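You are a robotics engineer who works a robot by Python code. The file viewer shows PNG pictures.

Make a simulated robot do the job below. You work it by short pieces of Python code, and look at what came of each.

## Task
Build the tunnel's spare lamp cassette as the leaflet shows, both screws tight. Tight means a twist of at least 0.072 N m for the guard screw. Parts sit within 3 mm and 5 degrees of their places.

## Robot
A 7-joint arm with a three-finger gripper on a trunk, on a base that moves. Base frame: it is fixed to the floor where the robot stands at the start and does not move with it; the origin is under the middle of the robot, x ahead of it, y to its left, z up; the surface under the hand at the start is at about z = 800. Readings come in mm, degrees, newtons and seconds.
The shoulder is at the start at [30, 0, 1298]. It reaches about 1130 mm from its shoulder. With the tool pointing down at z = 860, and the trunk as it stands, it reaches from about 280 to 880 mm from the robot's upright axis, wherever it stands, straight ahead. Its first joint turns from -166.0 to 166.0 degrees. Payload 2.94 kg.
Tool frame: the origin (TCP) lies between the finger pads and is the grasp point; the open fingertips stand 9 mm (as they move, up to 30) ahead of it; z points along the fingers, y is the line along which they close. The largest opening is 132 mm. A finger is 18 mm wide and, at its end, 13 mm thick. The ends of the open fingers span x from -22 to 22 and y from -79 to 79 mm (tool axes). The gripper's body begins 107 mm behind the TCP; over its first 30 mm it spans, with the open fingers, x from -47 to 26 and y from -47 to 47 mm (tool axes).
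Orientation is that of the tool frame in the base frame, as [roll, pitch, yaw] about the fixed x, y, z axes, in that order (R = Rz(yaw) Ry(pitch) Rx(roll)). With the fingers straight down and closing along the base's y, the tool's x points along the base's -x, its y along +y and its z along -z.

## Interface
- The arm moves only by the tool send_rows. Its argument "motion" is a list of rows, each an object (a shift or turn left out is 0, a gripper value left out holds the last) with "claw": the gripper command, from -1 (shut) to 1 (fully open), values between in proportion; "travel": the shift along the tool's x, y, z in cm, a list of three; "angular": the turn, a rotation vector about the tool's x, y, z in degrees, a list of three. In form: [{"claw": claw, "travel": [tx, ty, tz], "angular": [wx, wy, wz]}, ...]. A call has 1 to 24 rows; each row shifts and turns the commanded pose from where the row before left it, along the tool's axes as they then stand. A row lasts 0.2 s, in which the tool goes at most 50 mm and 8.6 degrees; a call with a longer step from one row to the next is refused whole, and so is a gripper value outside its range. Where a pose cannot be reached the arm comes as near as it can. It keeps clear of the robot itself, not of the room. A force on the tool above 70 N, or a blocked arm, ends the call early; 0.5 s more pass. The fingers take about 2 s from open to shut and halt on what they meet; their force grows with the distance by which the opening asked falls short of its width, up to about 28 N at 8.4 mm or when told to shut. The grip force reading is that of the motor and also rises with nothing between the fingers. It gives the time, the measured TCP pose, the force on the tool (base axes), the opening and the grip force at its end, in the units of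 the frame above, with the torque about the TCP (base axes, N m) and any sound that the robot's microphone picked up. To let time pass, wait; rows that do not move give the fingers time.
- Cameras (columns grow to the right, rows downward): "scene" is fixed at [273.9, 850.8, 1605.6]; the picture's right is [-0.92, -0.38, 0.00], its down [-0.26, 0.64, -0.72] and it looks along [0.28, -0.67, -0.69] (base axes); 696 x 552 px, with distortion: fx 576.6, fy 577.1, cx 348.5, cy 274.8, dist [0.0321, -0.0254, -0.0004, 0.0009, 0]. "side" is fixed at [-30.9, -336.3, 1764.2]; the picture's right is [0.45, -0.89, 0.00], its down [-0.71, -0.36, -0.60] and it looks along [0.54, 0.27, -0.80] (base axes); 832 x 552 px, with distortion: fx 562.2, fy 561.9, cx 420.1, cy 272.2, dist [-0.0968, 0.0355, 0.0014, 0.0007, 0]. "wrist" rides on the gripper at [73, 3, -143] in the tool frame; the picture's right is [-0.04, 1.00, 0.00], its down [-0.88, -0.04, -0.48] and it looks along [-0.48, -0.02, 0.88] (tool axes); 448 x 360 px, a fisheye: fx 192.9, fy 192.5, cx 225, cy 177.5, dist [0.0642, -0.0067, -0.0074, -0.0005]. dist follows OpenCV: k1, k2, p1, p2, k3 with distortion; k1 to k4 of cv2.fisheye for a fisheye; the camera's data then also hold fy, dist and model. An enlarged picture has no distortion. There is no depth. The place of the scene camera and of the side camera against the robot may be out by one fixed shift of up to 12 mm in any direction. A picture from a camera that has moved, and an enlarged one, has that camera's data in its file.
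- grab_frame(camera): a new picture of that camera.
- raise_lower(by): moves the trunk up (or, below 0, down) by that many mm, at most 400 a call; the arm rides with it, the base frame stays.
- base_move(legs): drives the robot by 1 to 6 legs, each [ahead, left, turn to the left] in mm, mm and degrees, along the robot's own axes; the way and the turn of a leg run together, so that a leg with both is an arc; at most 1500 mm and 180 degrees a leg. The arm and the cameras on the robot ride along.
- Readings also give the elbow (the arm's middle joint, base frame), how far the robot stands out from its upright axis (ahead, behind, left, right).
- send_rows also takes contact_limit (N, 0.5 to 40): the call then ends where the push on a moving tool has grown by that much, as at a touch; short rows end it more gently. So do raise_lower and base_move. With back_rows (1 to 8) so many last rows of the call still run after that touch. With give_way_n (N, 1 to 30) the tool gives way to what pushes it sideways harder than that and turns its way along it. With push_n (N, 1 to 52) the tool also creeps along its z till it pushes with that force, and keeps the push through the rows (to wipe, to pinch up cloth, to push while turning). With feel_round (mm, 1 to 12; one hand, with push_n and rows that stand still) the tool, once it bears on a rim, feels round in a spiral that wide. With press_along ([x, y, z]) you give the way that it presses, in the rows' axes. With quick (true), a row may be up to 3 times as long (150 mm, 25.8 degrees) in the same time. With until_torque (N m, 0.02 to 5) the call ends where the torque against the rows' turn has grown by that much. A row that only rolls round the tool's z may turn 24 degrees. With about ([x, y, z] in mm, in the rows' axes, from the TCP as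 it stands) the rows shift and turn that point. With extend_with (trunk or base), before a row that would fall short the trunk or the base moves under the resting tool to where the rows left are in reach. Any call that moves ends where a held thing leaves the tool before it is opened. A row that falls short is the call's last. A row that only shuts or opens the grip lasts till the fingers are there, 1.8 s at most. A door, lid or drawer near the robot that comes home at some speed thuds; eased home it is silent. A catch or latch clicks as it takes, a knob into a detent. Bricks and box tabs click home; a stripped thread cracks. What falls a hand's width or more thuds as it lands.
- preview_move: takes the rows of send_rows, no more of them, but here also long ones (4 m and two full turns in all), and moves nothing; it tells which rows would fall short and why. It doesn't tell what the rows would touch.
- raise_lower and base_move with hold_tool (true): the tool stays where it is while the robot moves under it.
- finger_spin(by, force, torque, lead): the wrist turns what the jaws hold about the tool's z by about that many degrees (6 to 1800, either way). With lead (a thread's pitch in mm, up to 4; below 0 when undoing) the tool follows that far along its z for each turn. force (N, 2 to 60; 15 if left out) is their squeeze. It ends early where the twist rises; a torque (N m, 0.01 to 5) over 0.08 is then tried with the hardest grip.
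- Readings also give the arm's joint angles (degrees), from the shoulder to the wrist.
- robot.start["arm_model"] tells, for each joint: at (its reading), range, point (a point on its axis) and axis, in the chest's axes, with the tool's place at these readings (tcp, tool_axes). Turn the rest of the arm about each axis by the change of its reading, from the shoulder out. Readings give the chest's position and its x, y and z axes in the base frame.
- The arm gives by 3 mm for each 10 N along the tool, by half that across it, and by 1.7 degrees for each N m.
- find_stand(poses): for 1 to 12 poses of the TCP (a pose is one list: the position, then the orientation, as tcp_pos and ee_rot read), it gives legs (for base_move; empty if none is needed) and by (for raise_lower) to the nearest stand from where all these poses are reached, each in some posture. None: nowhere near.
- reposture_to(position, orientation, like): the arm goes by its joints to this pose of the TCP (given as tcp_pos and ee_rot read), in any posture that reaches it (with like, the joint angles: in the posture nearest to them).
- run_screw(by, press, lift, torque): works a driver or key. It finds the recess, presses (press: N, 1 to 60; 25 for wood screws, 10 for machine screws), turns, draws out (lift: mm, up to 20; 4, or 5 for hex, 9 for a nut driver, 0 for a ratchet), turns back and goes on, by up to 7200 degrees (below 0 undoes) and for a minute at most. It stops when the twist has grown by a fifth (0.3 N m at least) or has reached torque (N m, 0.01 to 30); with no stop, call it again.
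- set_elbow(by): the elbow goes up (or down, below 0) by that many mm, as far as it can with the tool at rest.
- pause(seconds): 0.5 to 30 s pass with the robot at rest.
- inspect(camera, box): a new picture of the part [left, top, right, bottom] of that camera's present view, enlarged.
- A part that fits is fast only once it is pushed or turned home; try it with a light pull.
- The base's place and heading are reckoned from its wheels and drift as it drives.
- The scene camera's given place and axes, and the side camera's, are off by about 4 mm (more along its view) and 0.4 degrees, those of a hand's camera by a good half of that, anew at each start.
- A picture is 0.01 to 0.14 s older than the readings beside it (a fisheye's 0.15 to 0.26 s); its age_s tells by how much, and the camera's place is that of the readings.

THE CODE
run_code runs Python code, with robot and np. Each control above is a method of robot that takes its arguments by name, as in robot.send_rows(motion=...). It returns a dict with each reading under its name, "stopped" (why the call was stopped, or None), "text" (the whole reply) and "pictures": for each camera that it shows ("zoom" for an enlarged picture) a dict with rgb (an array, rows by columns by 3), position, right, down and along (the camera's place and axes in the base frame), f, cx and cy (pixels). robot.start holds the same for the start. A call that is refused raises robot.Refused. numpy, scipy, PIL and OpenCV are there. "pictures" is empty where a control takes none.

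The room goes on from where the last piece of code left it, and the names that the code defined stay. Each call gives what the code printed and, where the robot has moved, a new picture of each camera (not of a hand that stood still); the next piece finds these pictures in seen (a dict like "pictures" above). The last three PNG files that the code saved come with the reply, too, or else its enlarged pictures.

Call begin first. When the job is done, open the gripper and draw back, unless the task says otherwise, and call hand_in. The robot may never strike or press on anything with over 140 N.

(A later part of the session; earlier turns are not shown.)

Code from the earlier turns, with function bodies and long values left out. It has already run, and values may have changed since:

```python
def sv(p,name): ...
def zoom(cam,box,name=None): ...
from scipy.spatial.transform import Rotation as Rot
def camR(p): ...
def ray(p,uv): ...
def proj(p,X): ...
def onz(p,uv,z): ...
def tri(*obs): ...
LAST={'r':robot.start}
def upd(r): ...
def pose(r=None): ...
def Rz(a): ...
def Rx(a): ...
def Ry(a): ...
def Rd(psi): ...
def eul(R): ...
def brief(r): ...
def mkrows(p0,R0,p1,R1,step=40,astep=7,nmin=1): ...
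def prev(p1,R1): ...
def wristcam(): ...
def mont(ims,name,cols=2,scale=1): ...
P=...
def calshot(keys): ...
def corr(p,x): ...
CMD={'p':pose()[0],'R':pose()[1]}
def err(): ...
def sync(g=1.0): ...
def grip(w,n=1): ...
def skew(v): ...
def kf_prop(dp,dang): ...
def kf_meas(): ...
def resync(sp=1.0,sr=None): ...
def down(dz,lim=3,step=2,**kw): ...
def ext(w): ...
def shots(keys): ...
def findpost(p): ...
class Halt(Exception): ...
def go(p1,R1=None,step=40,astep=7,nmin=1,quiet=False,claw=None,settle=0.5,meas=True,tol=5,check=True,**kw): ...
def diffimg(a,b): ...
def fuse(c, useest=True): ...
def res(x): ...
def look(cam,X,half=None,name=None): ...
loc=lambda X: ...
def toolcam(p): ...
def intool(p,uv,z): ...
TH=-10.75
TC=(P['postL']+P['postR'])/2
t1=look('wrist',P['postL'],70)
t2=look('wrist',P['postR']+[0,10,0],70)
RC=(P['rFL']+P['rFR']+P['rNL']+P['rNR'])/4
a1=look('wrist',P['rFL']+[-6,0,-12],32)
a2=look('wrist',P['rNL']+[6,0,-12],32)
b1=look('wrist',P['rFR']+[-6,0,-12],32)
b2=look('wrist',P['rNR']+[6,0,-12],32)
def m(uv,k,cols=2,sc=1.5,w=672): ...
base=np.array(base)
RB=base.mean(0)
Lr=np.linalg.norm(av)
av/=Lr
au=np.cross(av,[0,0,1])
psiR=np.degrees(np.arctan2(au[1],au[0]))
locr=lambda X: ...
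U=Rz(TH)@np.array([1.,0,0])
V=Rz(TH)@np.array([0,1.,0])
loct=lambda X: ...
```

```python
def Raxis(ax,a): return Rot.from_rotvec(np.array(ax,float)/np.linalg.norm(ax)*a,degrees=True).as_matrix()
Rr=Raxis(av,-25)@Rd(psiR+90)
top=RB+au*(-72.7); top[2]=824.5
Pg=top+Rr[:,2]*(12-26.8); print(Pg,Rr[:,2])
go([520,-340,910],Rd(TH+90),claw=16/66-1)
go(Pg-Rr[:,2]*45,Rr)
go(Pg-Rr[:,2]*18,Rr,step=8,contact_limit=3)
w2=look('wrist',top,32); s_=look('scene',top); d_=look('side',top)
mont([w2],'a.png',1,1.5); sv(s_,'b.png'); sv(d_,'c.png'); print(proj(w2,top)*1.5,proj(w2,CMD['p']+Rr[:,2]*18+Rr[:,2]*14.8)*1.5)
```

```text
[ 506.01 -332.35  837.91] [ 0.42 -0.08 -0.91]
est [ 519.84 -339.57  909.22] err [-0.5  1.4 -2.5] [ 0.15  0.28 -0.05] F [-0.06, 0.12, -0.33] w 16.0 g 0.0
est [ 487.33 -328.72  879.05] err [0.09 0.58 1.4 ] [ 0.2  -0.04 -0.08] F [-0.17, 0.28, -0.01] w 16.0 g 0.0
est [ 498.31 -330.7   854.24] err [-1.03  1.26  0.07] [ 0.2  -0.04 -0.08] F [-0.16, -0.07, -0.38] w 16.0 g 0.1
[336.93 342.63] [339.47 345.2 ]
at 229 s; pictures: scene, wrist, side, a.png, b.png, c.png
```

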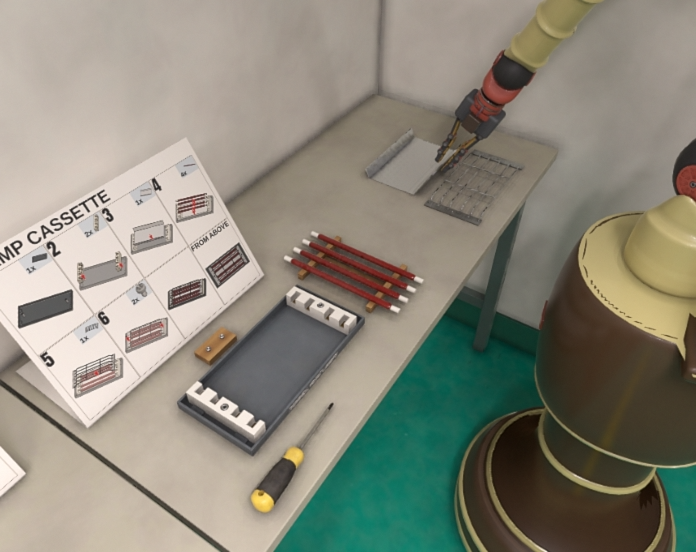

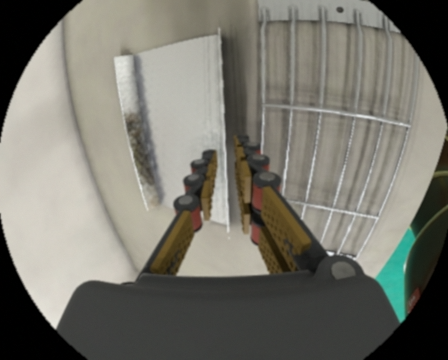

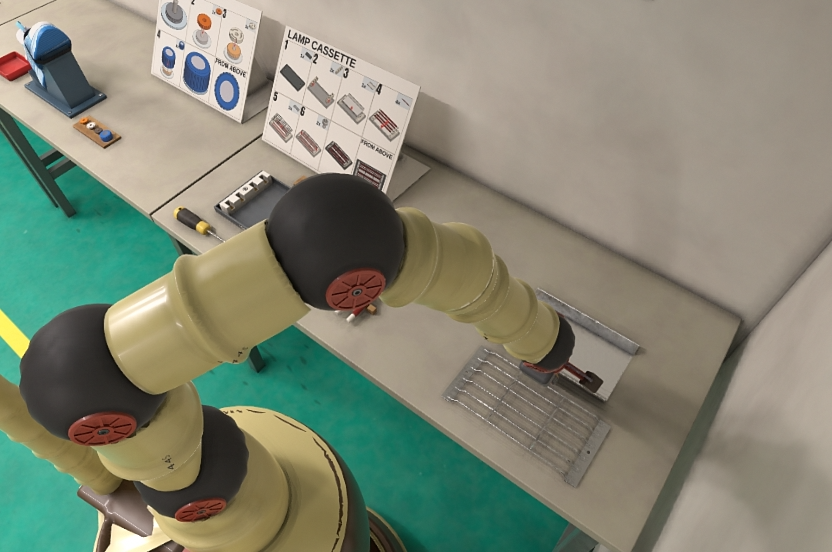

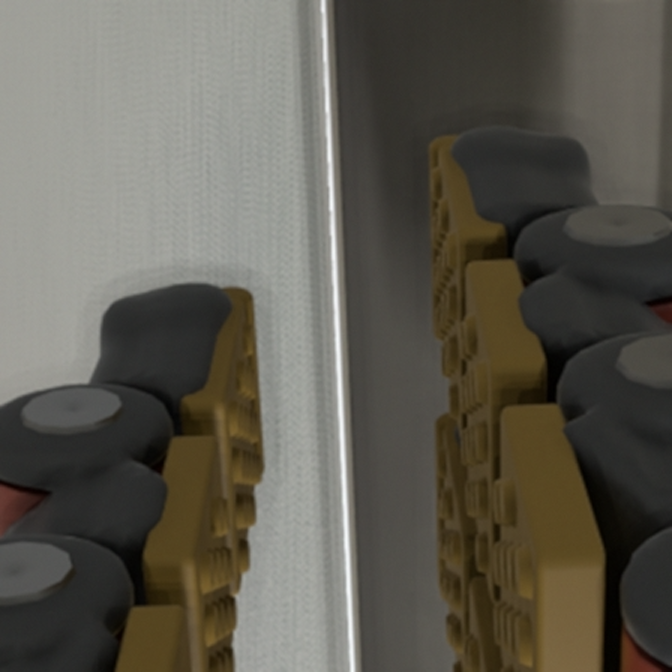

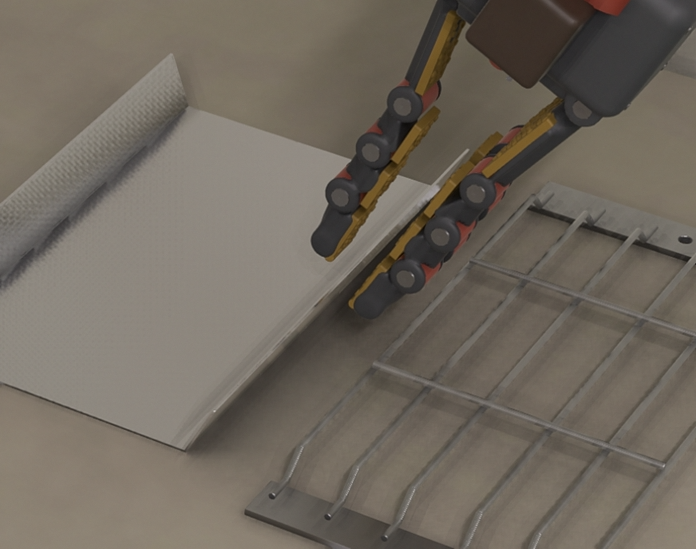

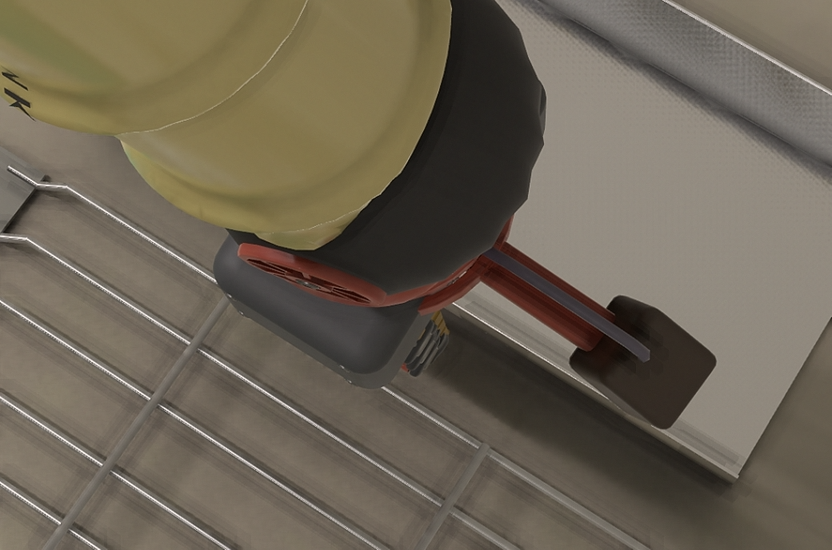

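```python
go(Pg-Rr[:,1]*0.5,Rr,step=3,contact_limit=3)
r=grip(0); r=upd(robot.pause(seconds=0.5)); brief(r)
s0=look('scene',RB,75); wa=look('wrist',RB,110)
go(CMD['p']+[0,0,6],step=1.5)
go(CMD['p']+[0,0,20],step=4)
s1=look('scene',RB,75); wb=look('wrist',RB+[0,0,26],110)
mont([wa,wb],'a.png',2,1.5); mont([s0,s1],'b.png',2)
```

```text
est [ 506.73 -332.79  838.43] err [ 1.55 -2.07  1.78] [ 0.1  -0.02 -0.08] F [-0.36, -0.25, 0.16] w 16.0 g 0.0
t 232.4 p [508.4, -334.5, 839.7] rot [-155.3, 0.2, -100.7] F [0.8, 0.1, 0.5] T [0.03, 0.04, 0.0] w 1.0 g 23.4 stop None
    mean force: [-0.12, -0.04, 0.18] | joints allow a turn about the tool's z of: [360.0, -30.0]
t 232.9 p [508.4, -334.5, 839.7] rot [-155.3, 0.2, -100.7] F [0.4, 0.9, 0.4] T [0.05, 0.01, 0.02] w 1.0 g 24.0 stop None
    mean force: [0.49, 0.12, 0.08]
est [ 506.8  -332.71  844.63] err [0.47 0.49 1.37] [-0.04 -0.19 -0.18] F [0.12, 0.06, -0.83] w 1.0 g 23.6
est [ 507.03 -332.79  864.58] err [ 1.7  -0.59 -0.33] [ 0.16 -0.21 -0.06] F [-0.14, 0.48, -1.07] w 1.0 g 23.2
at 236 s; pictures: scene, wrist, side, a.png, b.png
```

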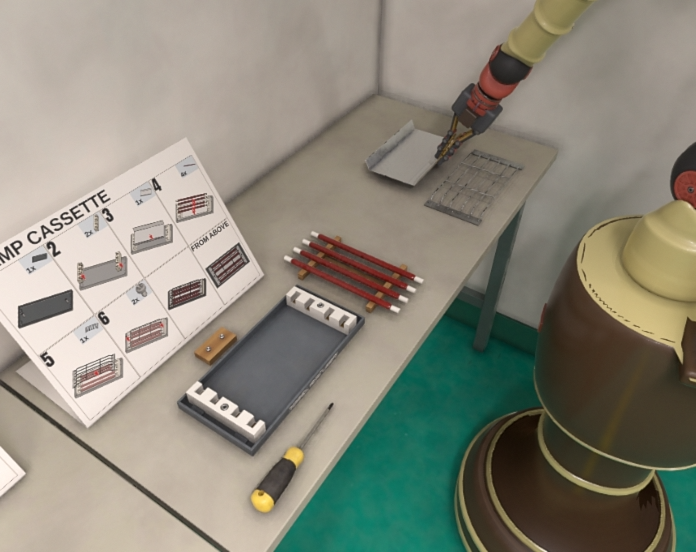

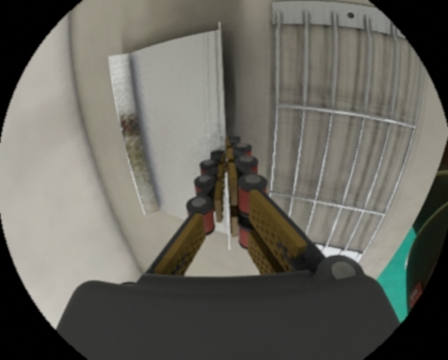

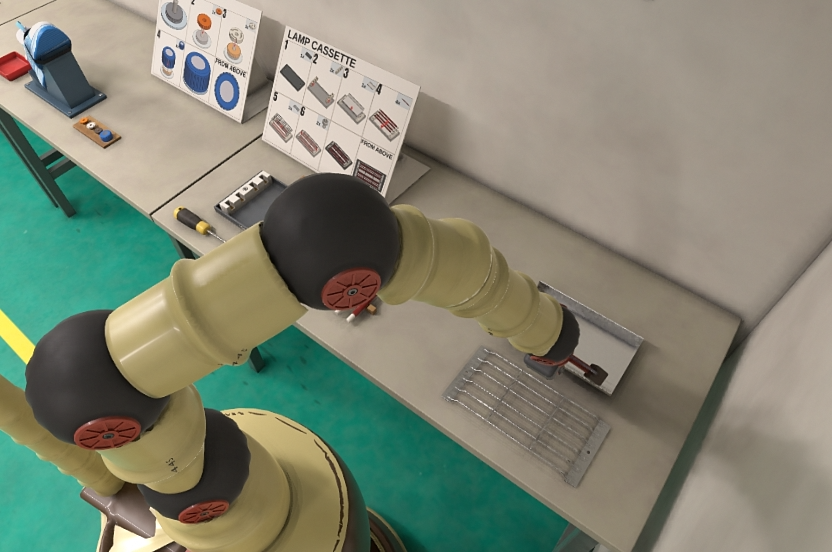

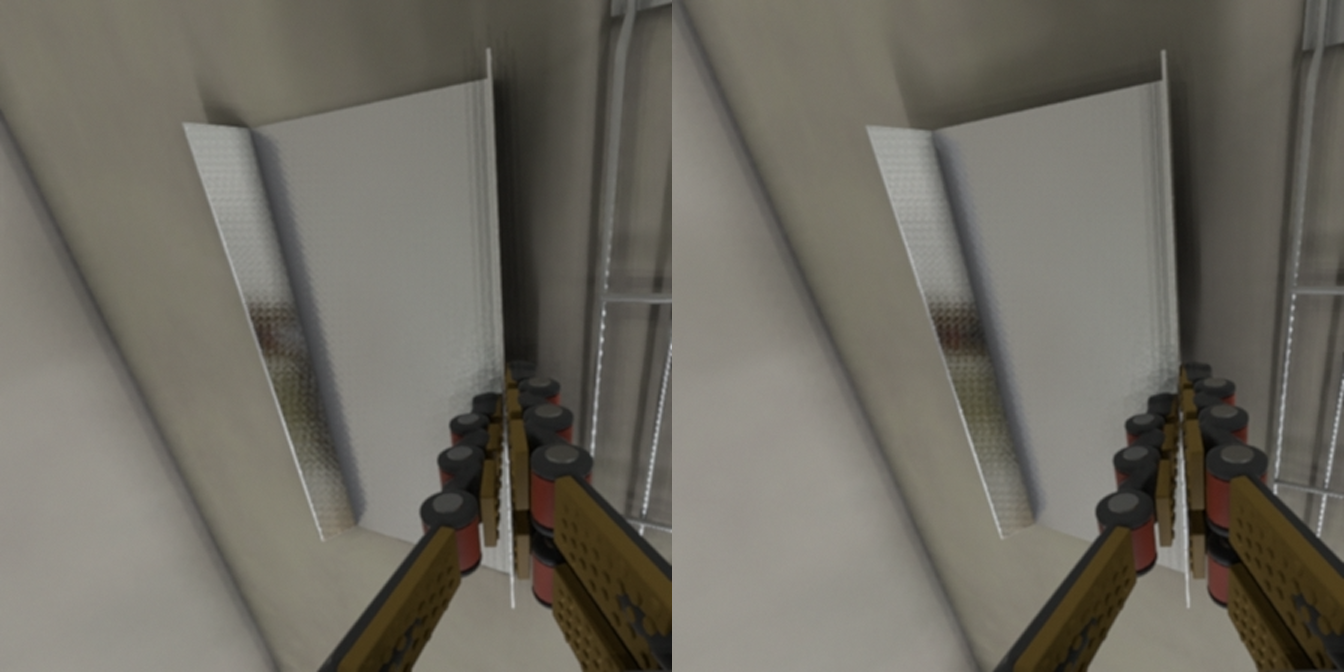

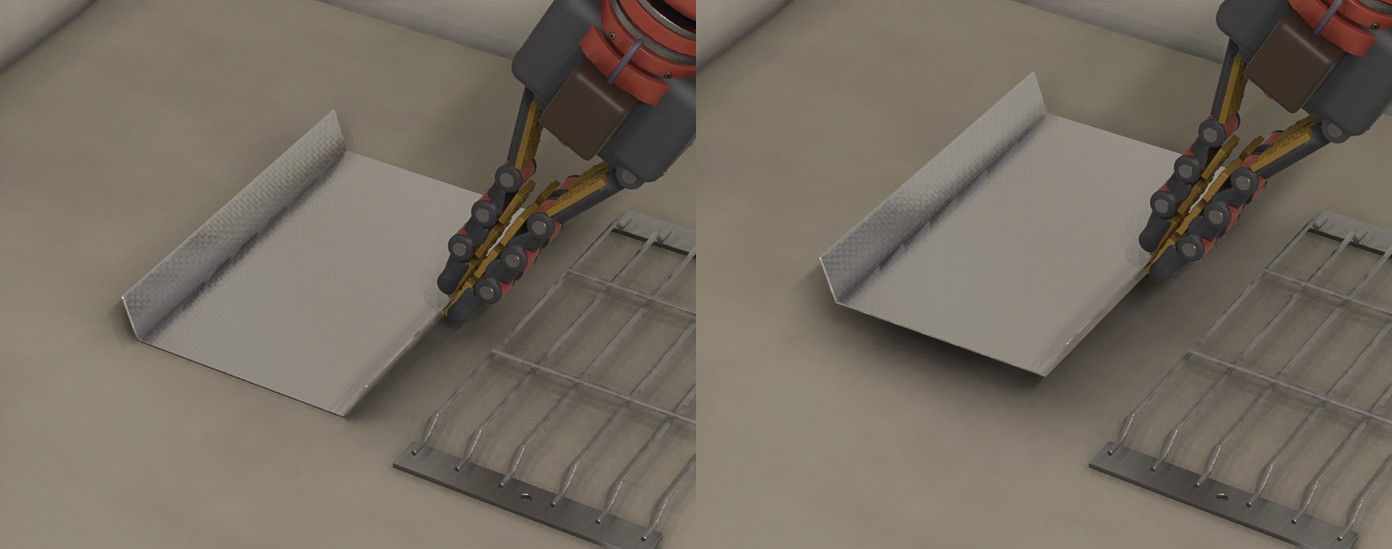

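```python
Rq=Rz(TH-psiR); rel=Rq@(np.array([506.7,-332.8,838.4])-np.array([RB[0],RB[1],800.5])); Rr2=Rq@CMD['R']
go(CMD['p']+[0,0,55],step=10)
pz=CMD['p'][2]
go([520,0,pz],step=20)
go([TC[0]+rel[0],TC[1]+rel[1],pz],Rr2,step=20)
go(np.array([TC[0],TC[1],840])+rel,Rr2,step=8,contact_limit=3)
sL=look('scene',TC+V*115); sR=look('scene',TC-V*115); dL=look('side',TC+V*115); dR=look('side',TC-V*115)
wl=look('wrist',TC+V*115,60); wr=look('wrist',TC-V*115,60)
mont([sL,sR],'a.png'); mont([dL,dR],'b.png'); mont([wl,wr],'c.png',2,1.5)
```

```text
est [ 507.08 -332.86  919.46] err [ 0.37 -0.51 -0.88] [ 0.15 -0.19 -0.06] F [-0.18, -0.12, -1.64] w 1.0 g 24.1
est [520.35   0.77 919.05] err [ 0.7   1.7  -0.86] [ 0.05 -0.17 -0.06] F [-0.11, 0.38, -1.01] w 1.2 g 23.7
est [533.68 354.67 918.99] err [-0.72  1.64 -0.76] [ 0.05 -0.17  0.17] F [0.28, -0.27, -0.92] w 0.9 g 23.6
est [534.64 352.87 878.19] err [ 1.38 -2.46  0.8 ] [-0.03 -0.05  0.07] F [-0.01, -0.17, -1.01] w 0.9 g 24.2
at 251 s; pictures: scene, wrist, side, a.png, b.png, c.png
```

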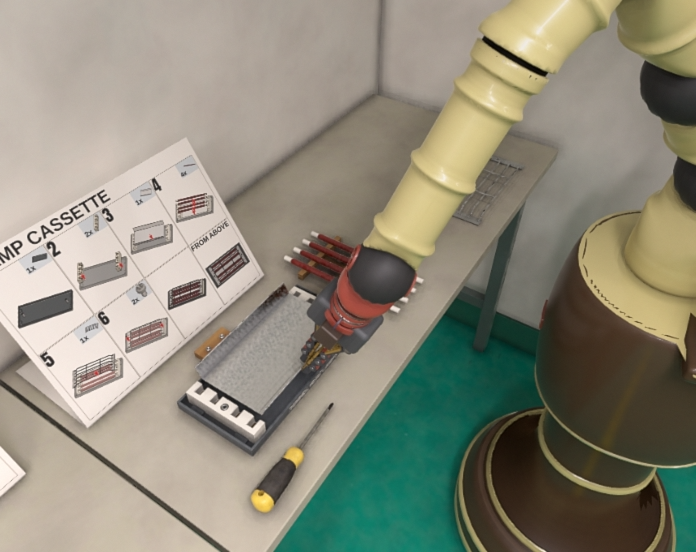

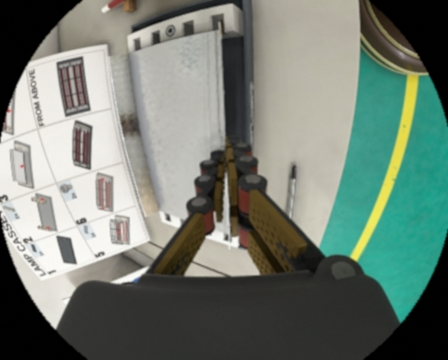

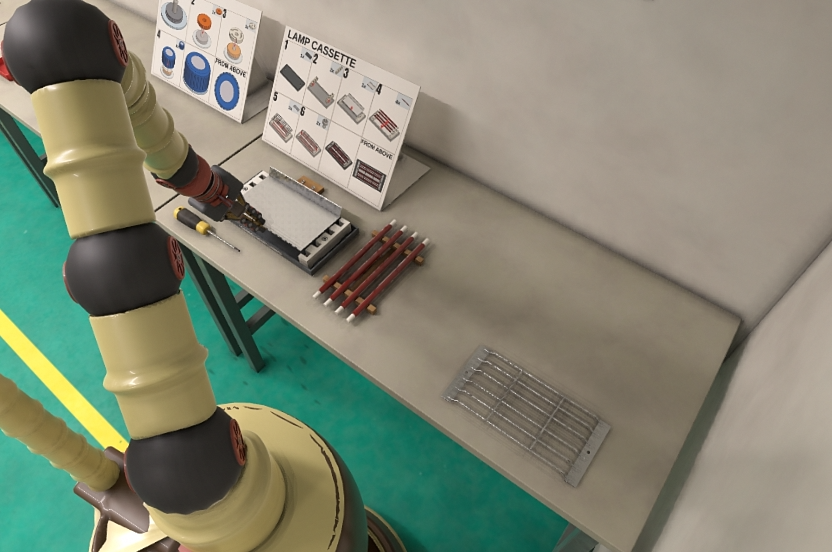

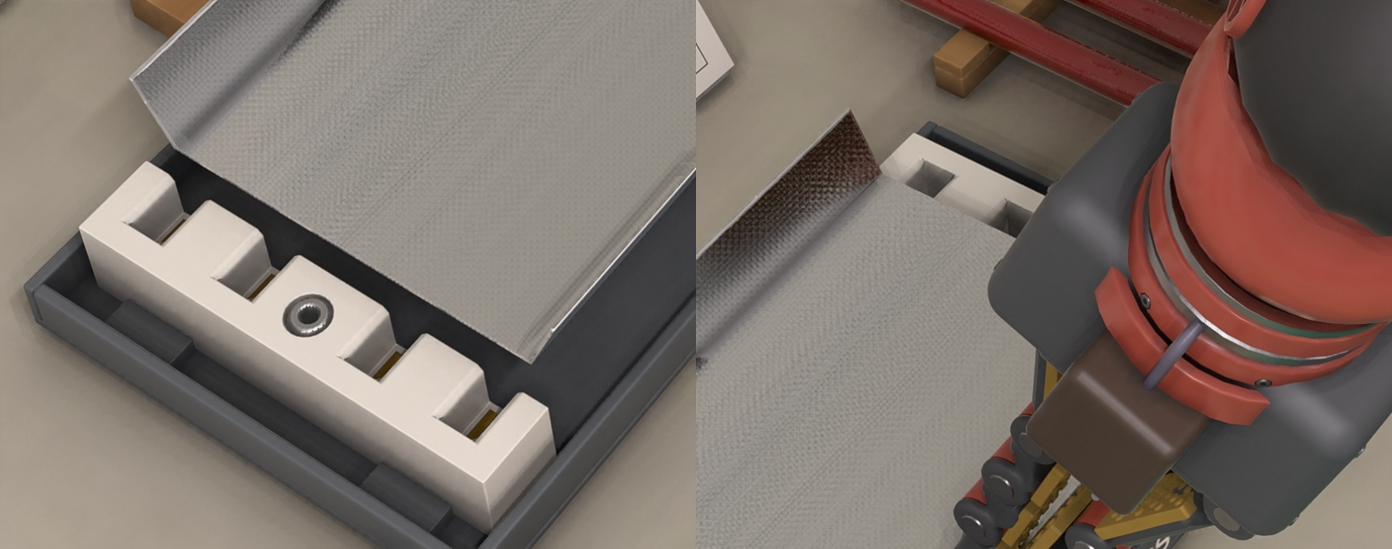

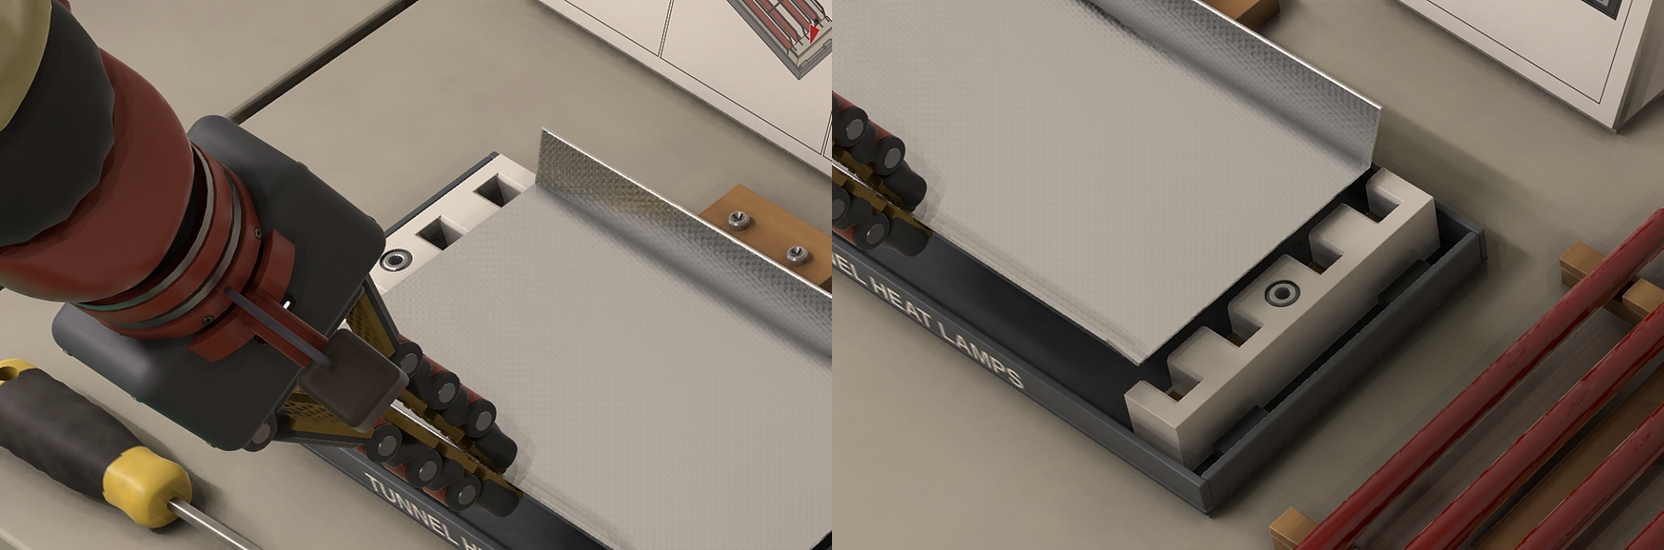

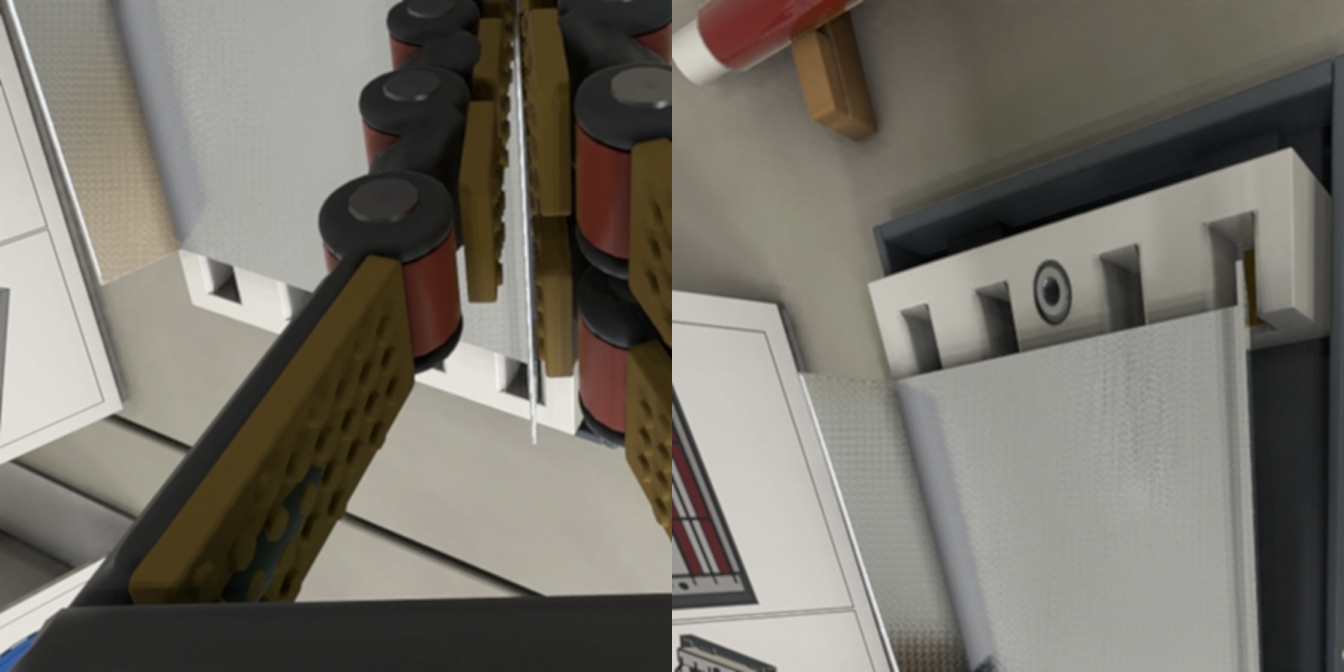

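```python
print('postL',loct(tri((sL,(308.5,315)),(dL,(397,260)))[0]))
print('postR',loct(onz(dR,(1282-832,294),834)),loct(onz(wr,m((1051,292),1),834)))
for n,ob in [('FLtop',[(sL,(130,79)),(dL,(542,128))]),('FLbase',[(sL,(174,148)),(dL,(536,183))]),('FRtop',[(sR,(850-696,110)),(dR,(1381-832,107))]),('FRbase',[(sR,(881-696,174)),(dR,(1371-832,168))]),
  ('NRbase',[(dR,(1141-832,364)),(wr,m((1237,308),1))]),('NLtop',[(sL,(552,333)),(wl,m((534,443),0))]),('NLbase',[(sL,(531,363)),(wl,m((527,362),0))])]:
    X,e=tri(*ob); print(n,loct(X),e)
```

```text
postL [  0.62 130.16 833.75]
postR [  -0.47 -129.8   834.  ] [   0.82 -130.65  834.  ]
FLtop [ 73.45 112.79 862.16] [0.18, 0.18]
FLbase [ 63.1  112.82 839.34] [0.06, 0.06]
FRtop [  72.95 -117.01  863.09] [0.38, 0.38]
FRbase [  62.97 -117.59  839.43] [0.19, 0.19]
NRbase [ -59.04 -117.08  841.6 ] [0.31, 0.31]
NLtop [-70.89 113.1  863.72] [0.29, 0.29]
NLbase [-59.62 112.38 840.6 ] [1.24, 1.24]
at 251 s; pictures: none, as the robot has not moved
```

```python
go(CMD['p']-1.4*U+2.2*V)
z0=CMD['p'][2]
r=down(36,2.5,1.5); r=upd(robot.pause(seconds=0.5)); brief(r); print('lowered',z0-CMD['p'][2])
sL=look('scene',TC+V*115); sM=look('scene',TC-U*70); dM=look('side',TC-U*70); dR=look('side',TC-V*115)
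wm=look('wrist',CMD['p']+CMD['R'][:,2]*27,35)
mont([sL,sM],'a.png'); mont([dM,dR],'b.png'); mont([wm],'c.png',1,1.5)
```

```text
est [533.89 355.4  878.37] err [0.82 0.4  0.71] [-0.14 -0.12  0.18] F [0.13, 0.01, -1.23] w 1.4 g 24.4
t 257.1 p [533.9, 353.0, 848.3] rot [-154.9, 0.0, -100.7] F [0.1, -0.6, 0.0] T [0.02, 0.03, 0.02] w 1.4 g 23.5 stop stopped in row 22: the force on the tool changed by as much as was asked; the commanded pose now lies on the row's line, as far along as the tool got
    joints allow a turn about the tool's z of: [350.0, -10.0] | stopped in row 22: the force on the tool changed by as much as was asked; the commanded pose now lies on the row's line, as far along as the tool got
t 257.6 p [533.9, 353.0, 848.3] rot [-154.9, 0.0, -100.7] F [1.2, 0.0, -1.2] T [0.02, 0.12, -0.03] w 1.4 g 23.9 stop None
    mean force: [-0.35, -0.3, -0.31]
lowered 30.072006197730957
at 258 s; pictures: scene, wrist, side, a.png, b.png, c.png
```

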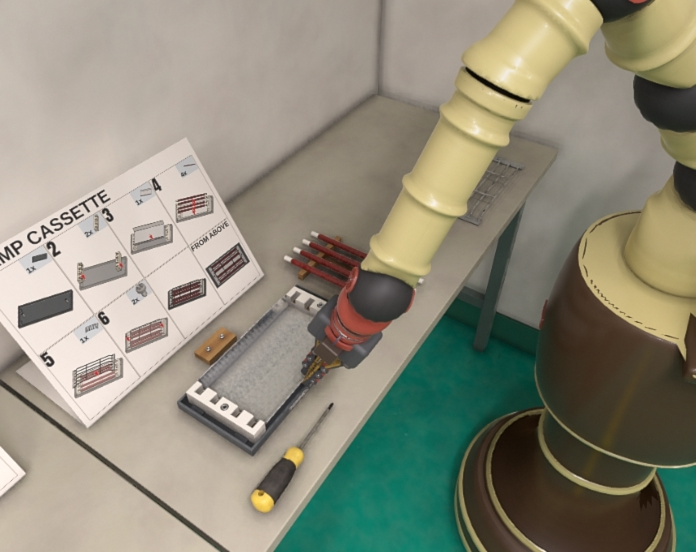

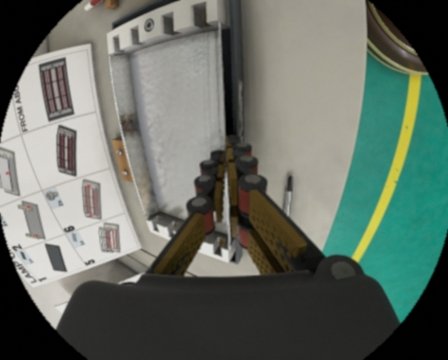

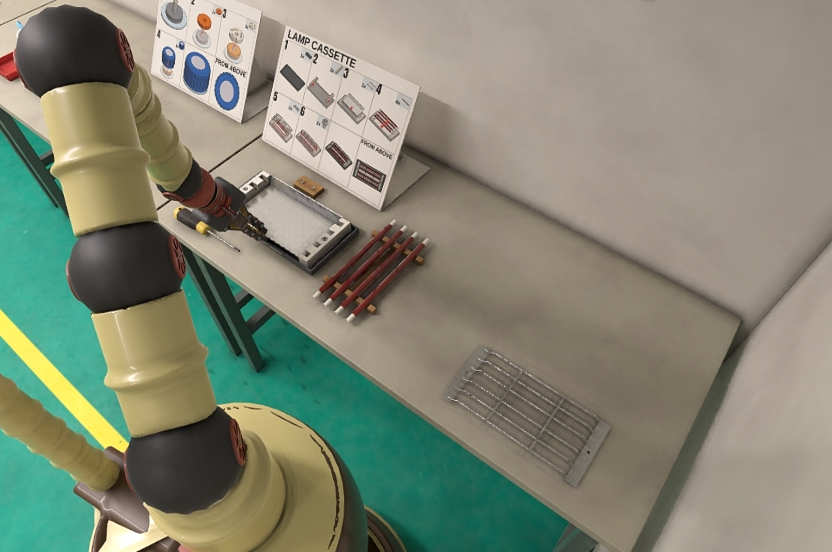

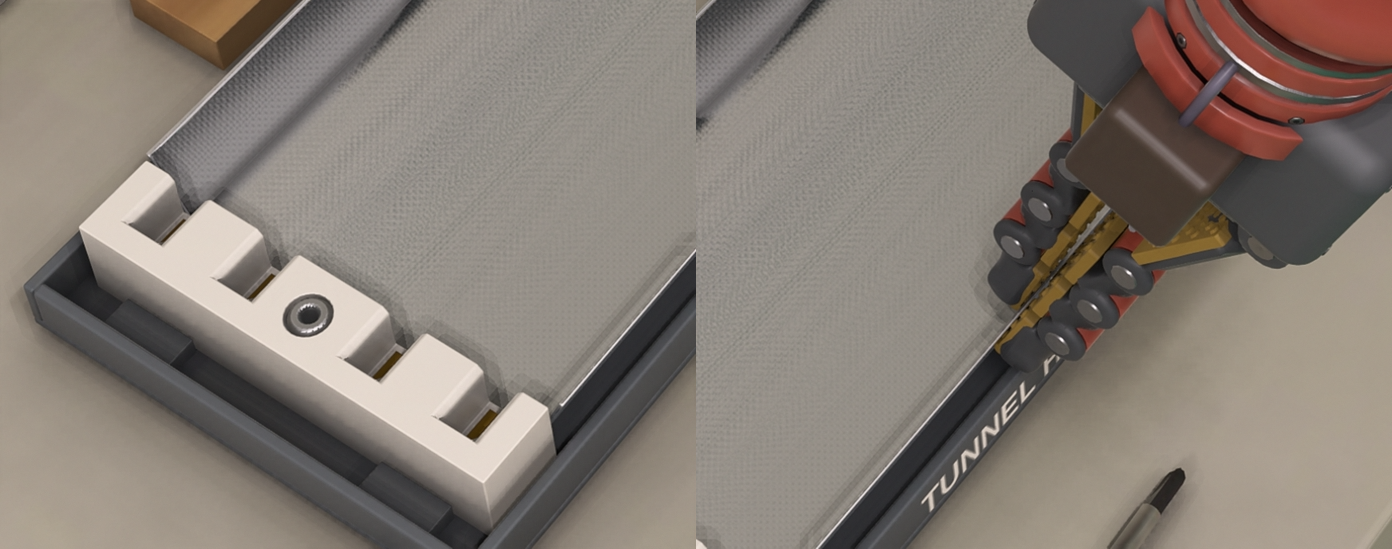

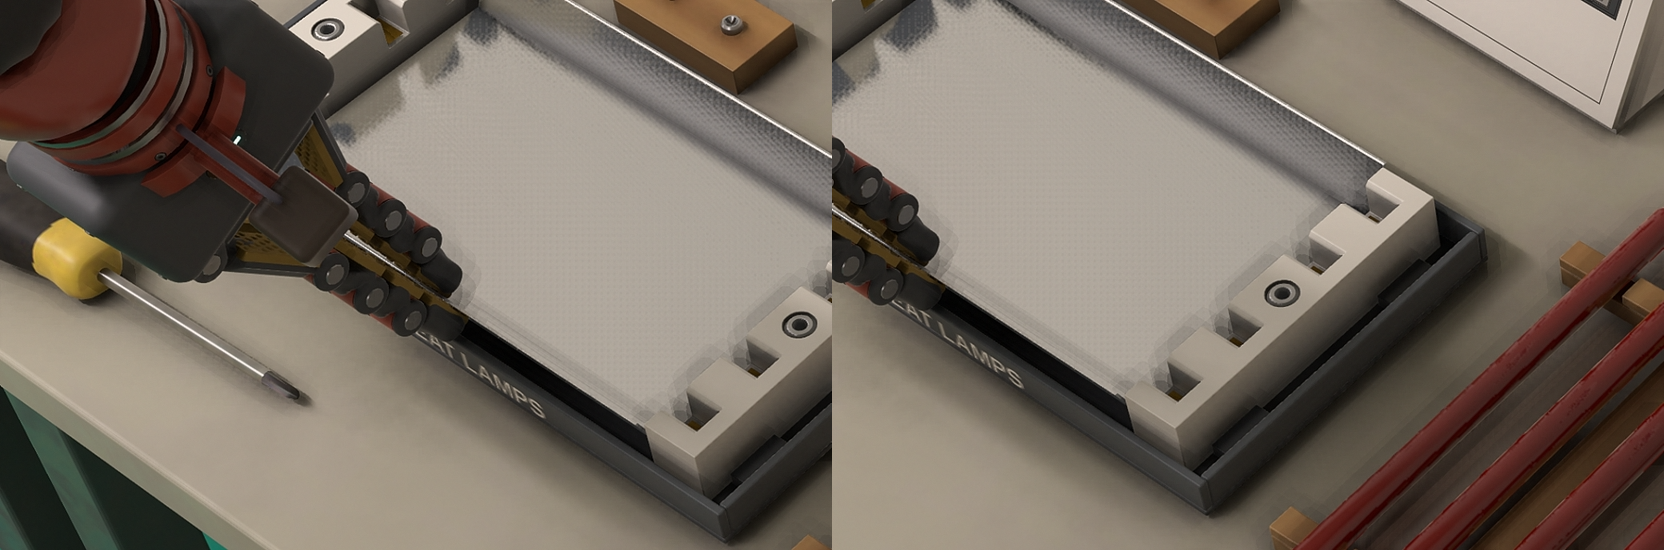

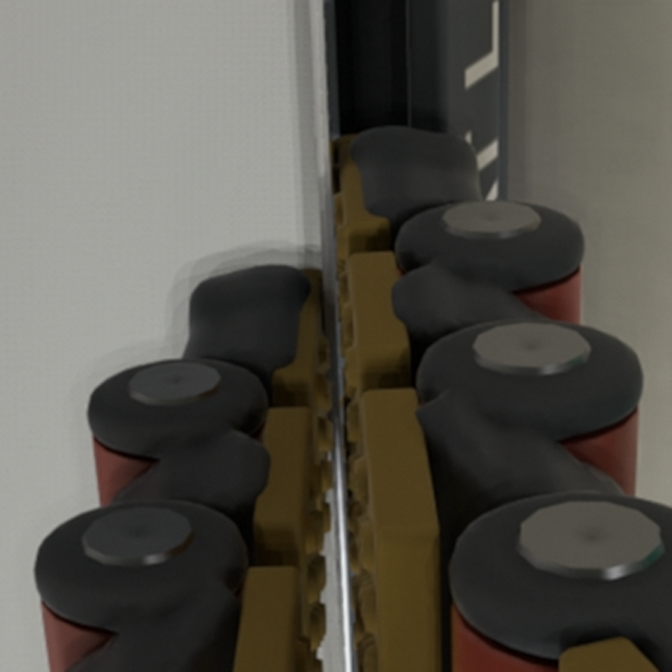

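```python
tip=CMD['p']+CMD['R'][:,2]*26.8+[0,0,2]
Rn=Raxis(V,2.0)@CMD['R']
go(tip-Rn[:,2]*26.8,Rn,nmin=4)
r=grip(7); r=upd(robot.pause(seconds=0.5)); brief(r)
sL=look('scene',TC+V*115); dR=look('side',TC-V*115); wm=look('wrist',CMD['p']+CMD['R'][:,2]*27,35)
mont([sL,dR],'a.png'); mont([wm],'c.png',1,1.5)
```

```text
est [535.33 353.24 850.14] err [ 0.96  0.66 -0.88] [0.   0.07 0.16] F [-0.17, 0.36, -0.56] w 0.8 g 23.4
t 260.7 p [535.8, 353.6, 849.3] rot [-157.1, -0.2, -100.6] F [0.4, 0.0, -0.6] T [-0.01, -0.01, -0.01] w 6.1 g 0.0 stop None
    mean force: [0.01, -0.41, 1.4] | joints allow a turn about the tool's z of: [350.0, -10.0]
t 261.2 p [535.6, 353.4, 849.4] rot [-157.1, -0.2, -100.6] F [0.2, -0.3, 0.0] T [0.02, -0.04, -0.02] w 6.1 g 0.1 stop None
    mean force: [-0.08, -0.17, 0.13]
at 261 s; pictures: scene, wrist, side, a.png, c.png
```

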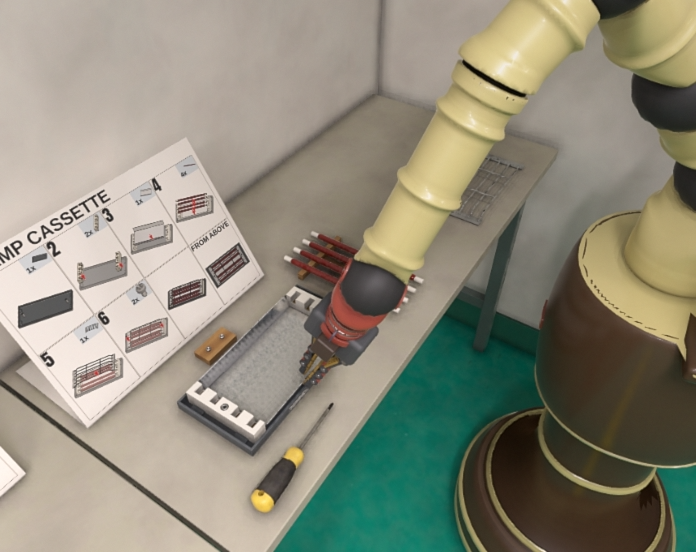

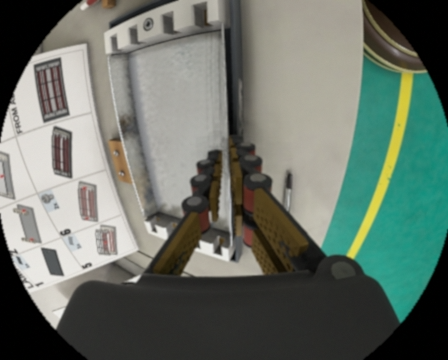

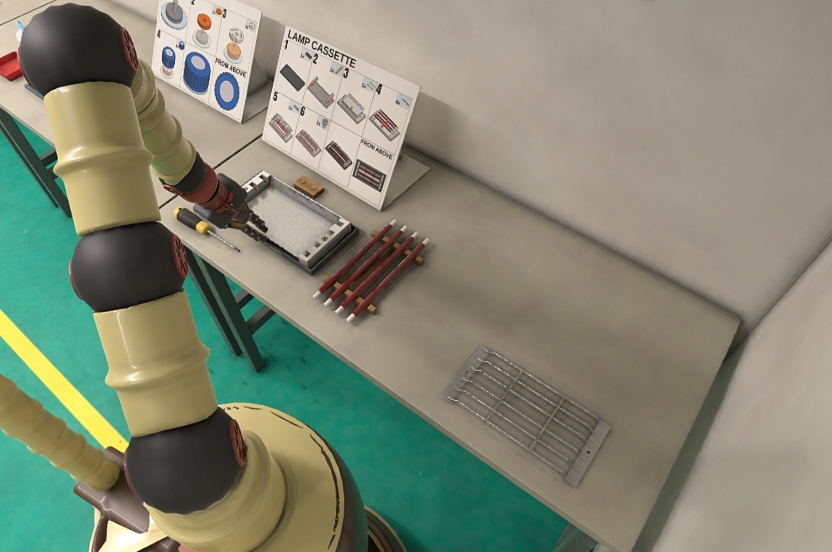

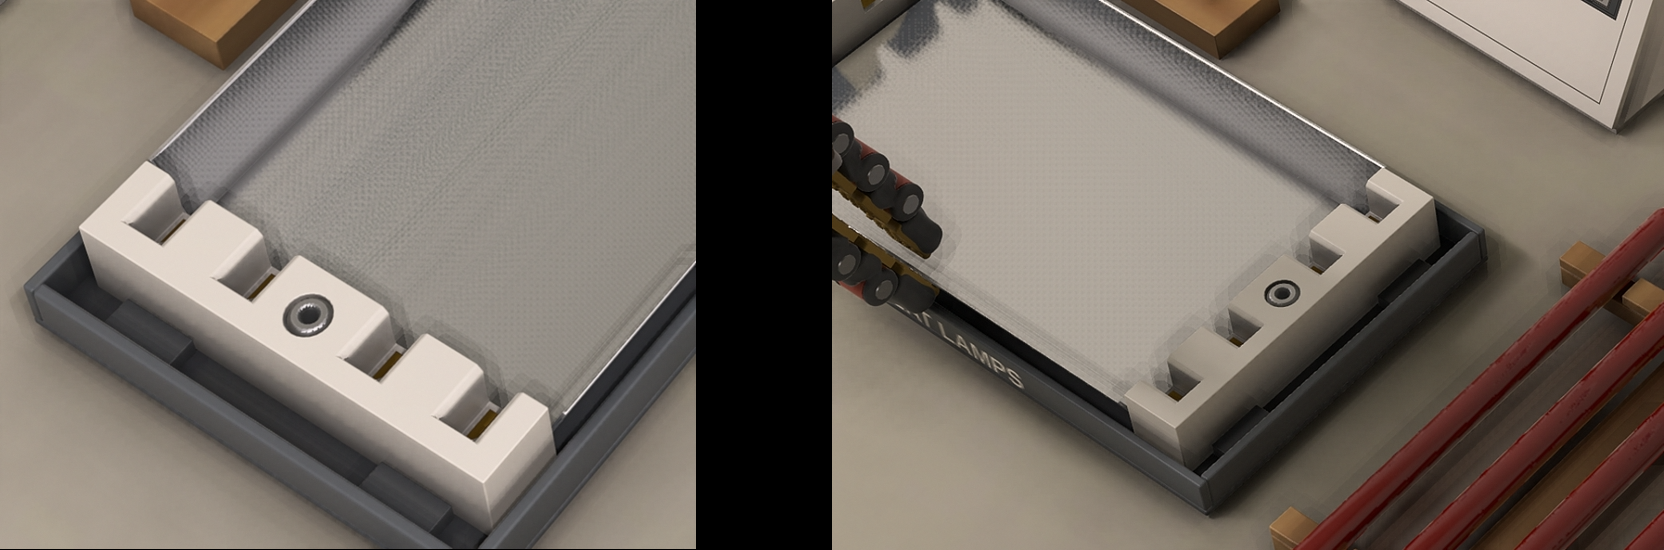

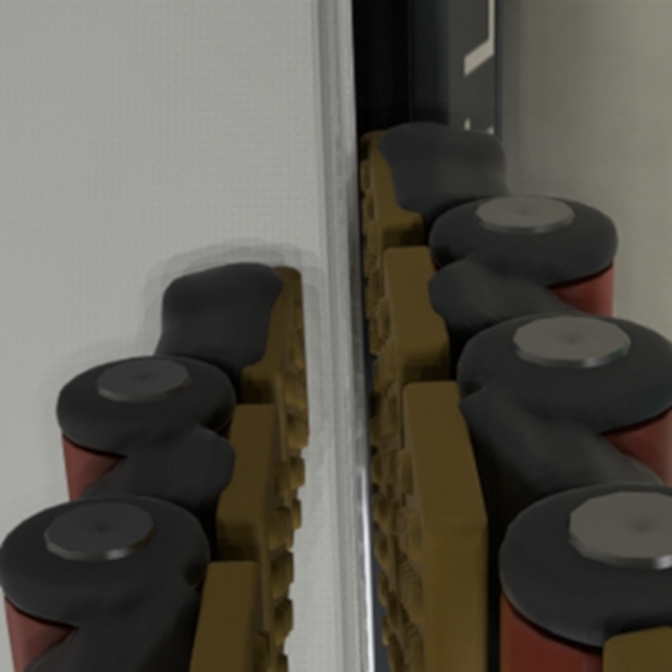

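```python
d=-(np.sin(np.radians(28))*U+np.array([0,0,-np.cos(np.radians(28))]))
go(CMD['p']+d*15,step=3)
go(CMD['p']+d*40,step=15)
go(TC+V*(-45)+[0,0,80],Rd(TH+90),claw=1)
a1=look('wrist',TC-V*117+U*62,32); a2=look('wrist',TC-V*117-U*62,32)
go(TC+V*(45)+[0,0,80],Rd(TH+90))
go(TC+V*(185)+[0,0,80],Rd(TH+90))
b1=look('wrist',TC+V*117+U*62,32); b2=look('wrist',TC+V*117-U*62,32)
mont([a1,a2,b1,b2],'a.png',2,1.5)
```

```text
est [528.22 354.95 863.36] err [-0.51  1.04 -0.09] [-0.18  0.2   0.15] F [-0.13, 0.13, -0.03] w 6.1 g 0.0
est [509.72 358.84 898.48] err [-0.17  1.34 -0.67] [-0.   -0.05  0.04] F [-0.22, 0.02, -0.56] w 6.1 g 0.1
Traceback (most recent call last):
  File "code36", line 5, in <module>
    go(TC+V*(-45)+[0,0,80],Rd(TH+90),claw=1)
    ~~^^^^^^^^^^^^^^^^^^^^^^^^^^^^^^^^^^^^^^
  File "code14", line 8, in go
    if 'every row is in reach' not in t: raise Halt(t)
                                         ^^^^^^^^^^^^^
Halt: would fall short: row 1, 2 (row 1: joint 3, 7 at its end (1 is at the shoulder); short by 49.0 mm and 11.0 degrees; another posture of the arm reaches the last pose; with extend_with the robot looks for a place from which the rows are in reach)
at 264 s; pictures: scene, wrist, side
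```

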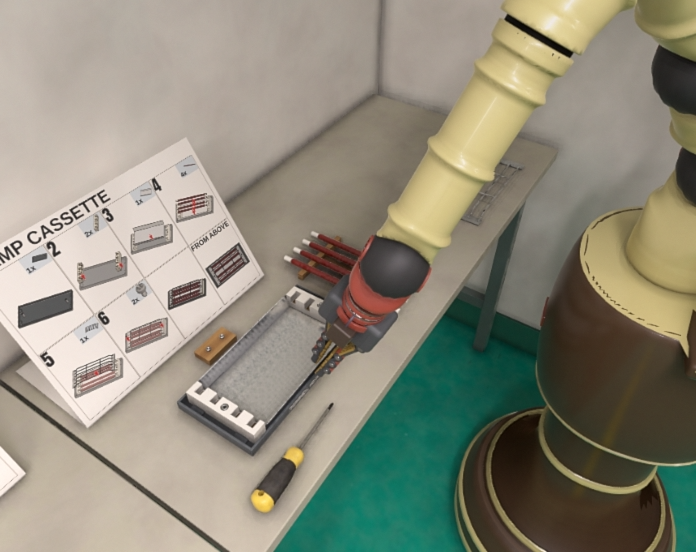

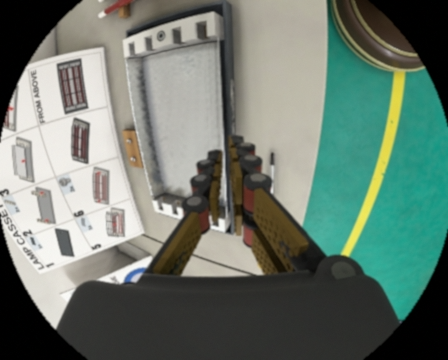

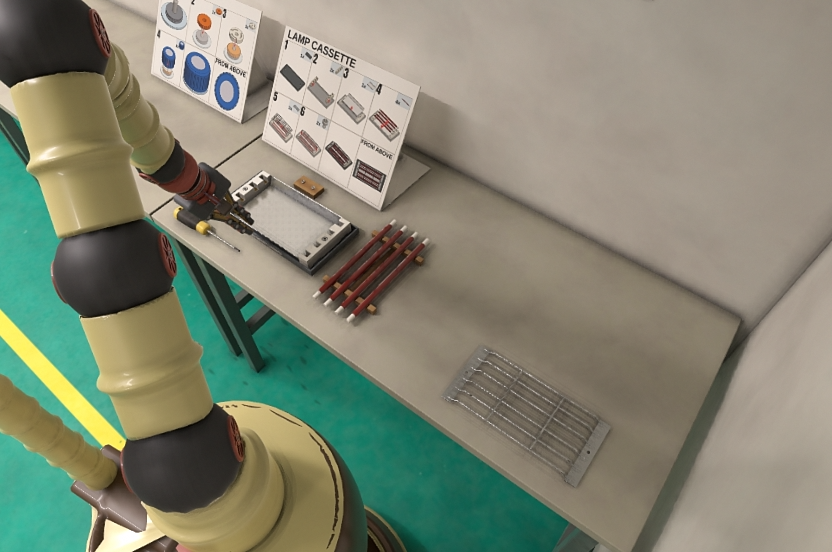

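```python
print(LAST['r']['text'])
def prev(p1,R1,step=40,astep=7):
    rows=mkrows(CMD['p'],CMD['R'],np.array(p1,float),R1,step,astep)
    if len(rows)>24: rows=mkrows(CMD['p'],CMD['R'],np.array(p1,float),R1,step*3,astep*3)
    return robot.preview_move(motion=rows)['text']
for psi in (TH+90,TH+60,TH+30,TH):
    print(psi,prev(TC+[0,0,110],Rd(psi)))
print(prev(CMD['p']+[0,0,30],CMD['R']@Rz(40)))
print(prev(CMD['p']+[0,0,30],CMD['R']@Rz(-40)))
```

```text
t: 264.5
tcp_pos: [509.6, 359.8, 898.0]
ee_rot: [-156.9, 0.0, -100.7]
force: [0.5, -0.5, 0.1]
mean force: [-0.22, 0.02, -0.56]
wrist_torque: [0.01, -0.03, -0.03]
gripper_width: 6.1
grasp_force: 0.1
joint angles: [-45.3, 38.1, -6.5, 119.4, 127.4, -24.1, -166.4]
elbow: [236.0, 208.4, 1492.2]
trunk travel left (down, up): [-209.0, 331.0]
robot x, y, heading: [-1.4, 3.9, -0.1]
stands out: [535.0, 270.0, 431.0, 270.0]
chest position: [5.5, 5.5, 1144.2]
chest axes: [[1.0, 0.0, -0.0038], [0.0, 1.0, -0.0041], [0.0038, 0.0041, 1.0]]
79.25 would fall short: row 1, 2, 3, 4 (row 1: joint 3, 7 at its end (1 is at the shoulder); short by 21.0 mm and 5.0 degrees; another posture of the arm reaches the last pose; with extend_with the robot looks for a place from which the rows are in reach)
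49.25 would fall short: row 1, 2, 3, 4, 5, 6 (row 1: joint 7 at its end (1 is at the shoulder); short by 10.0 mm and 3.0 degrees; another posture of the arm reaches the last pose; with extend_with the robot looks for a place from which the rows are in reach)
19.25 would fall short: row 2, 3, 4, 5, 6, 7, 8 (row 2: joint 7 at its end (1 is at the shoulder); short by 5.0 mm and 2.0 degrees; another posture of the arm reaches the last pose; with extend_with the robot looks for a place from which the rows are in reach)
-10.75 would fall short: row 10, 12, 14 (row 10: joint 3, 5 at its end (1 is at the shoulder); short by 9.0 mm and 7.0 degrees; another posture of the arm reaches the last pose; with extend_with the robot looks for a place from which the rows are in reach)
every row is in reach
would fall short: row 2, 3, 4, 5, 6 (row 2: joint 7 at its end (1 is at the shoulder); short by 5.0 mm and 6.0 degrees; another posture of the arm reaches the last pose; with extend_with the robot looks for a place from which the rows are in reach)
at 264 s; pictures: scene, wrist, side
```

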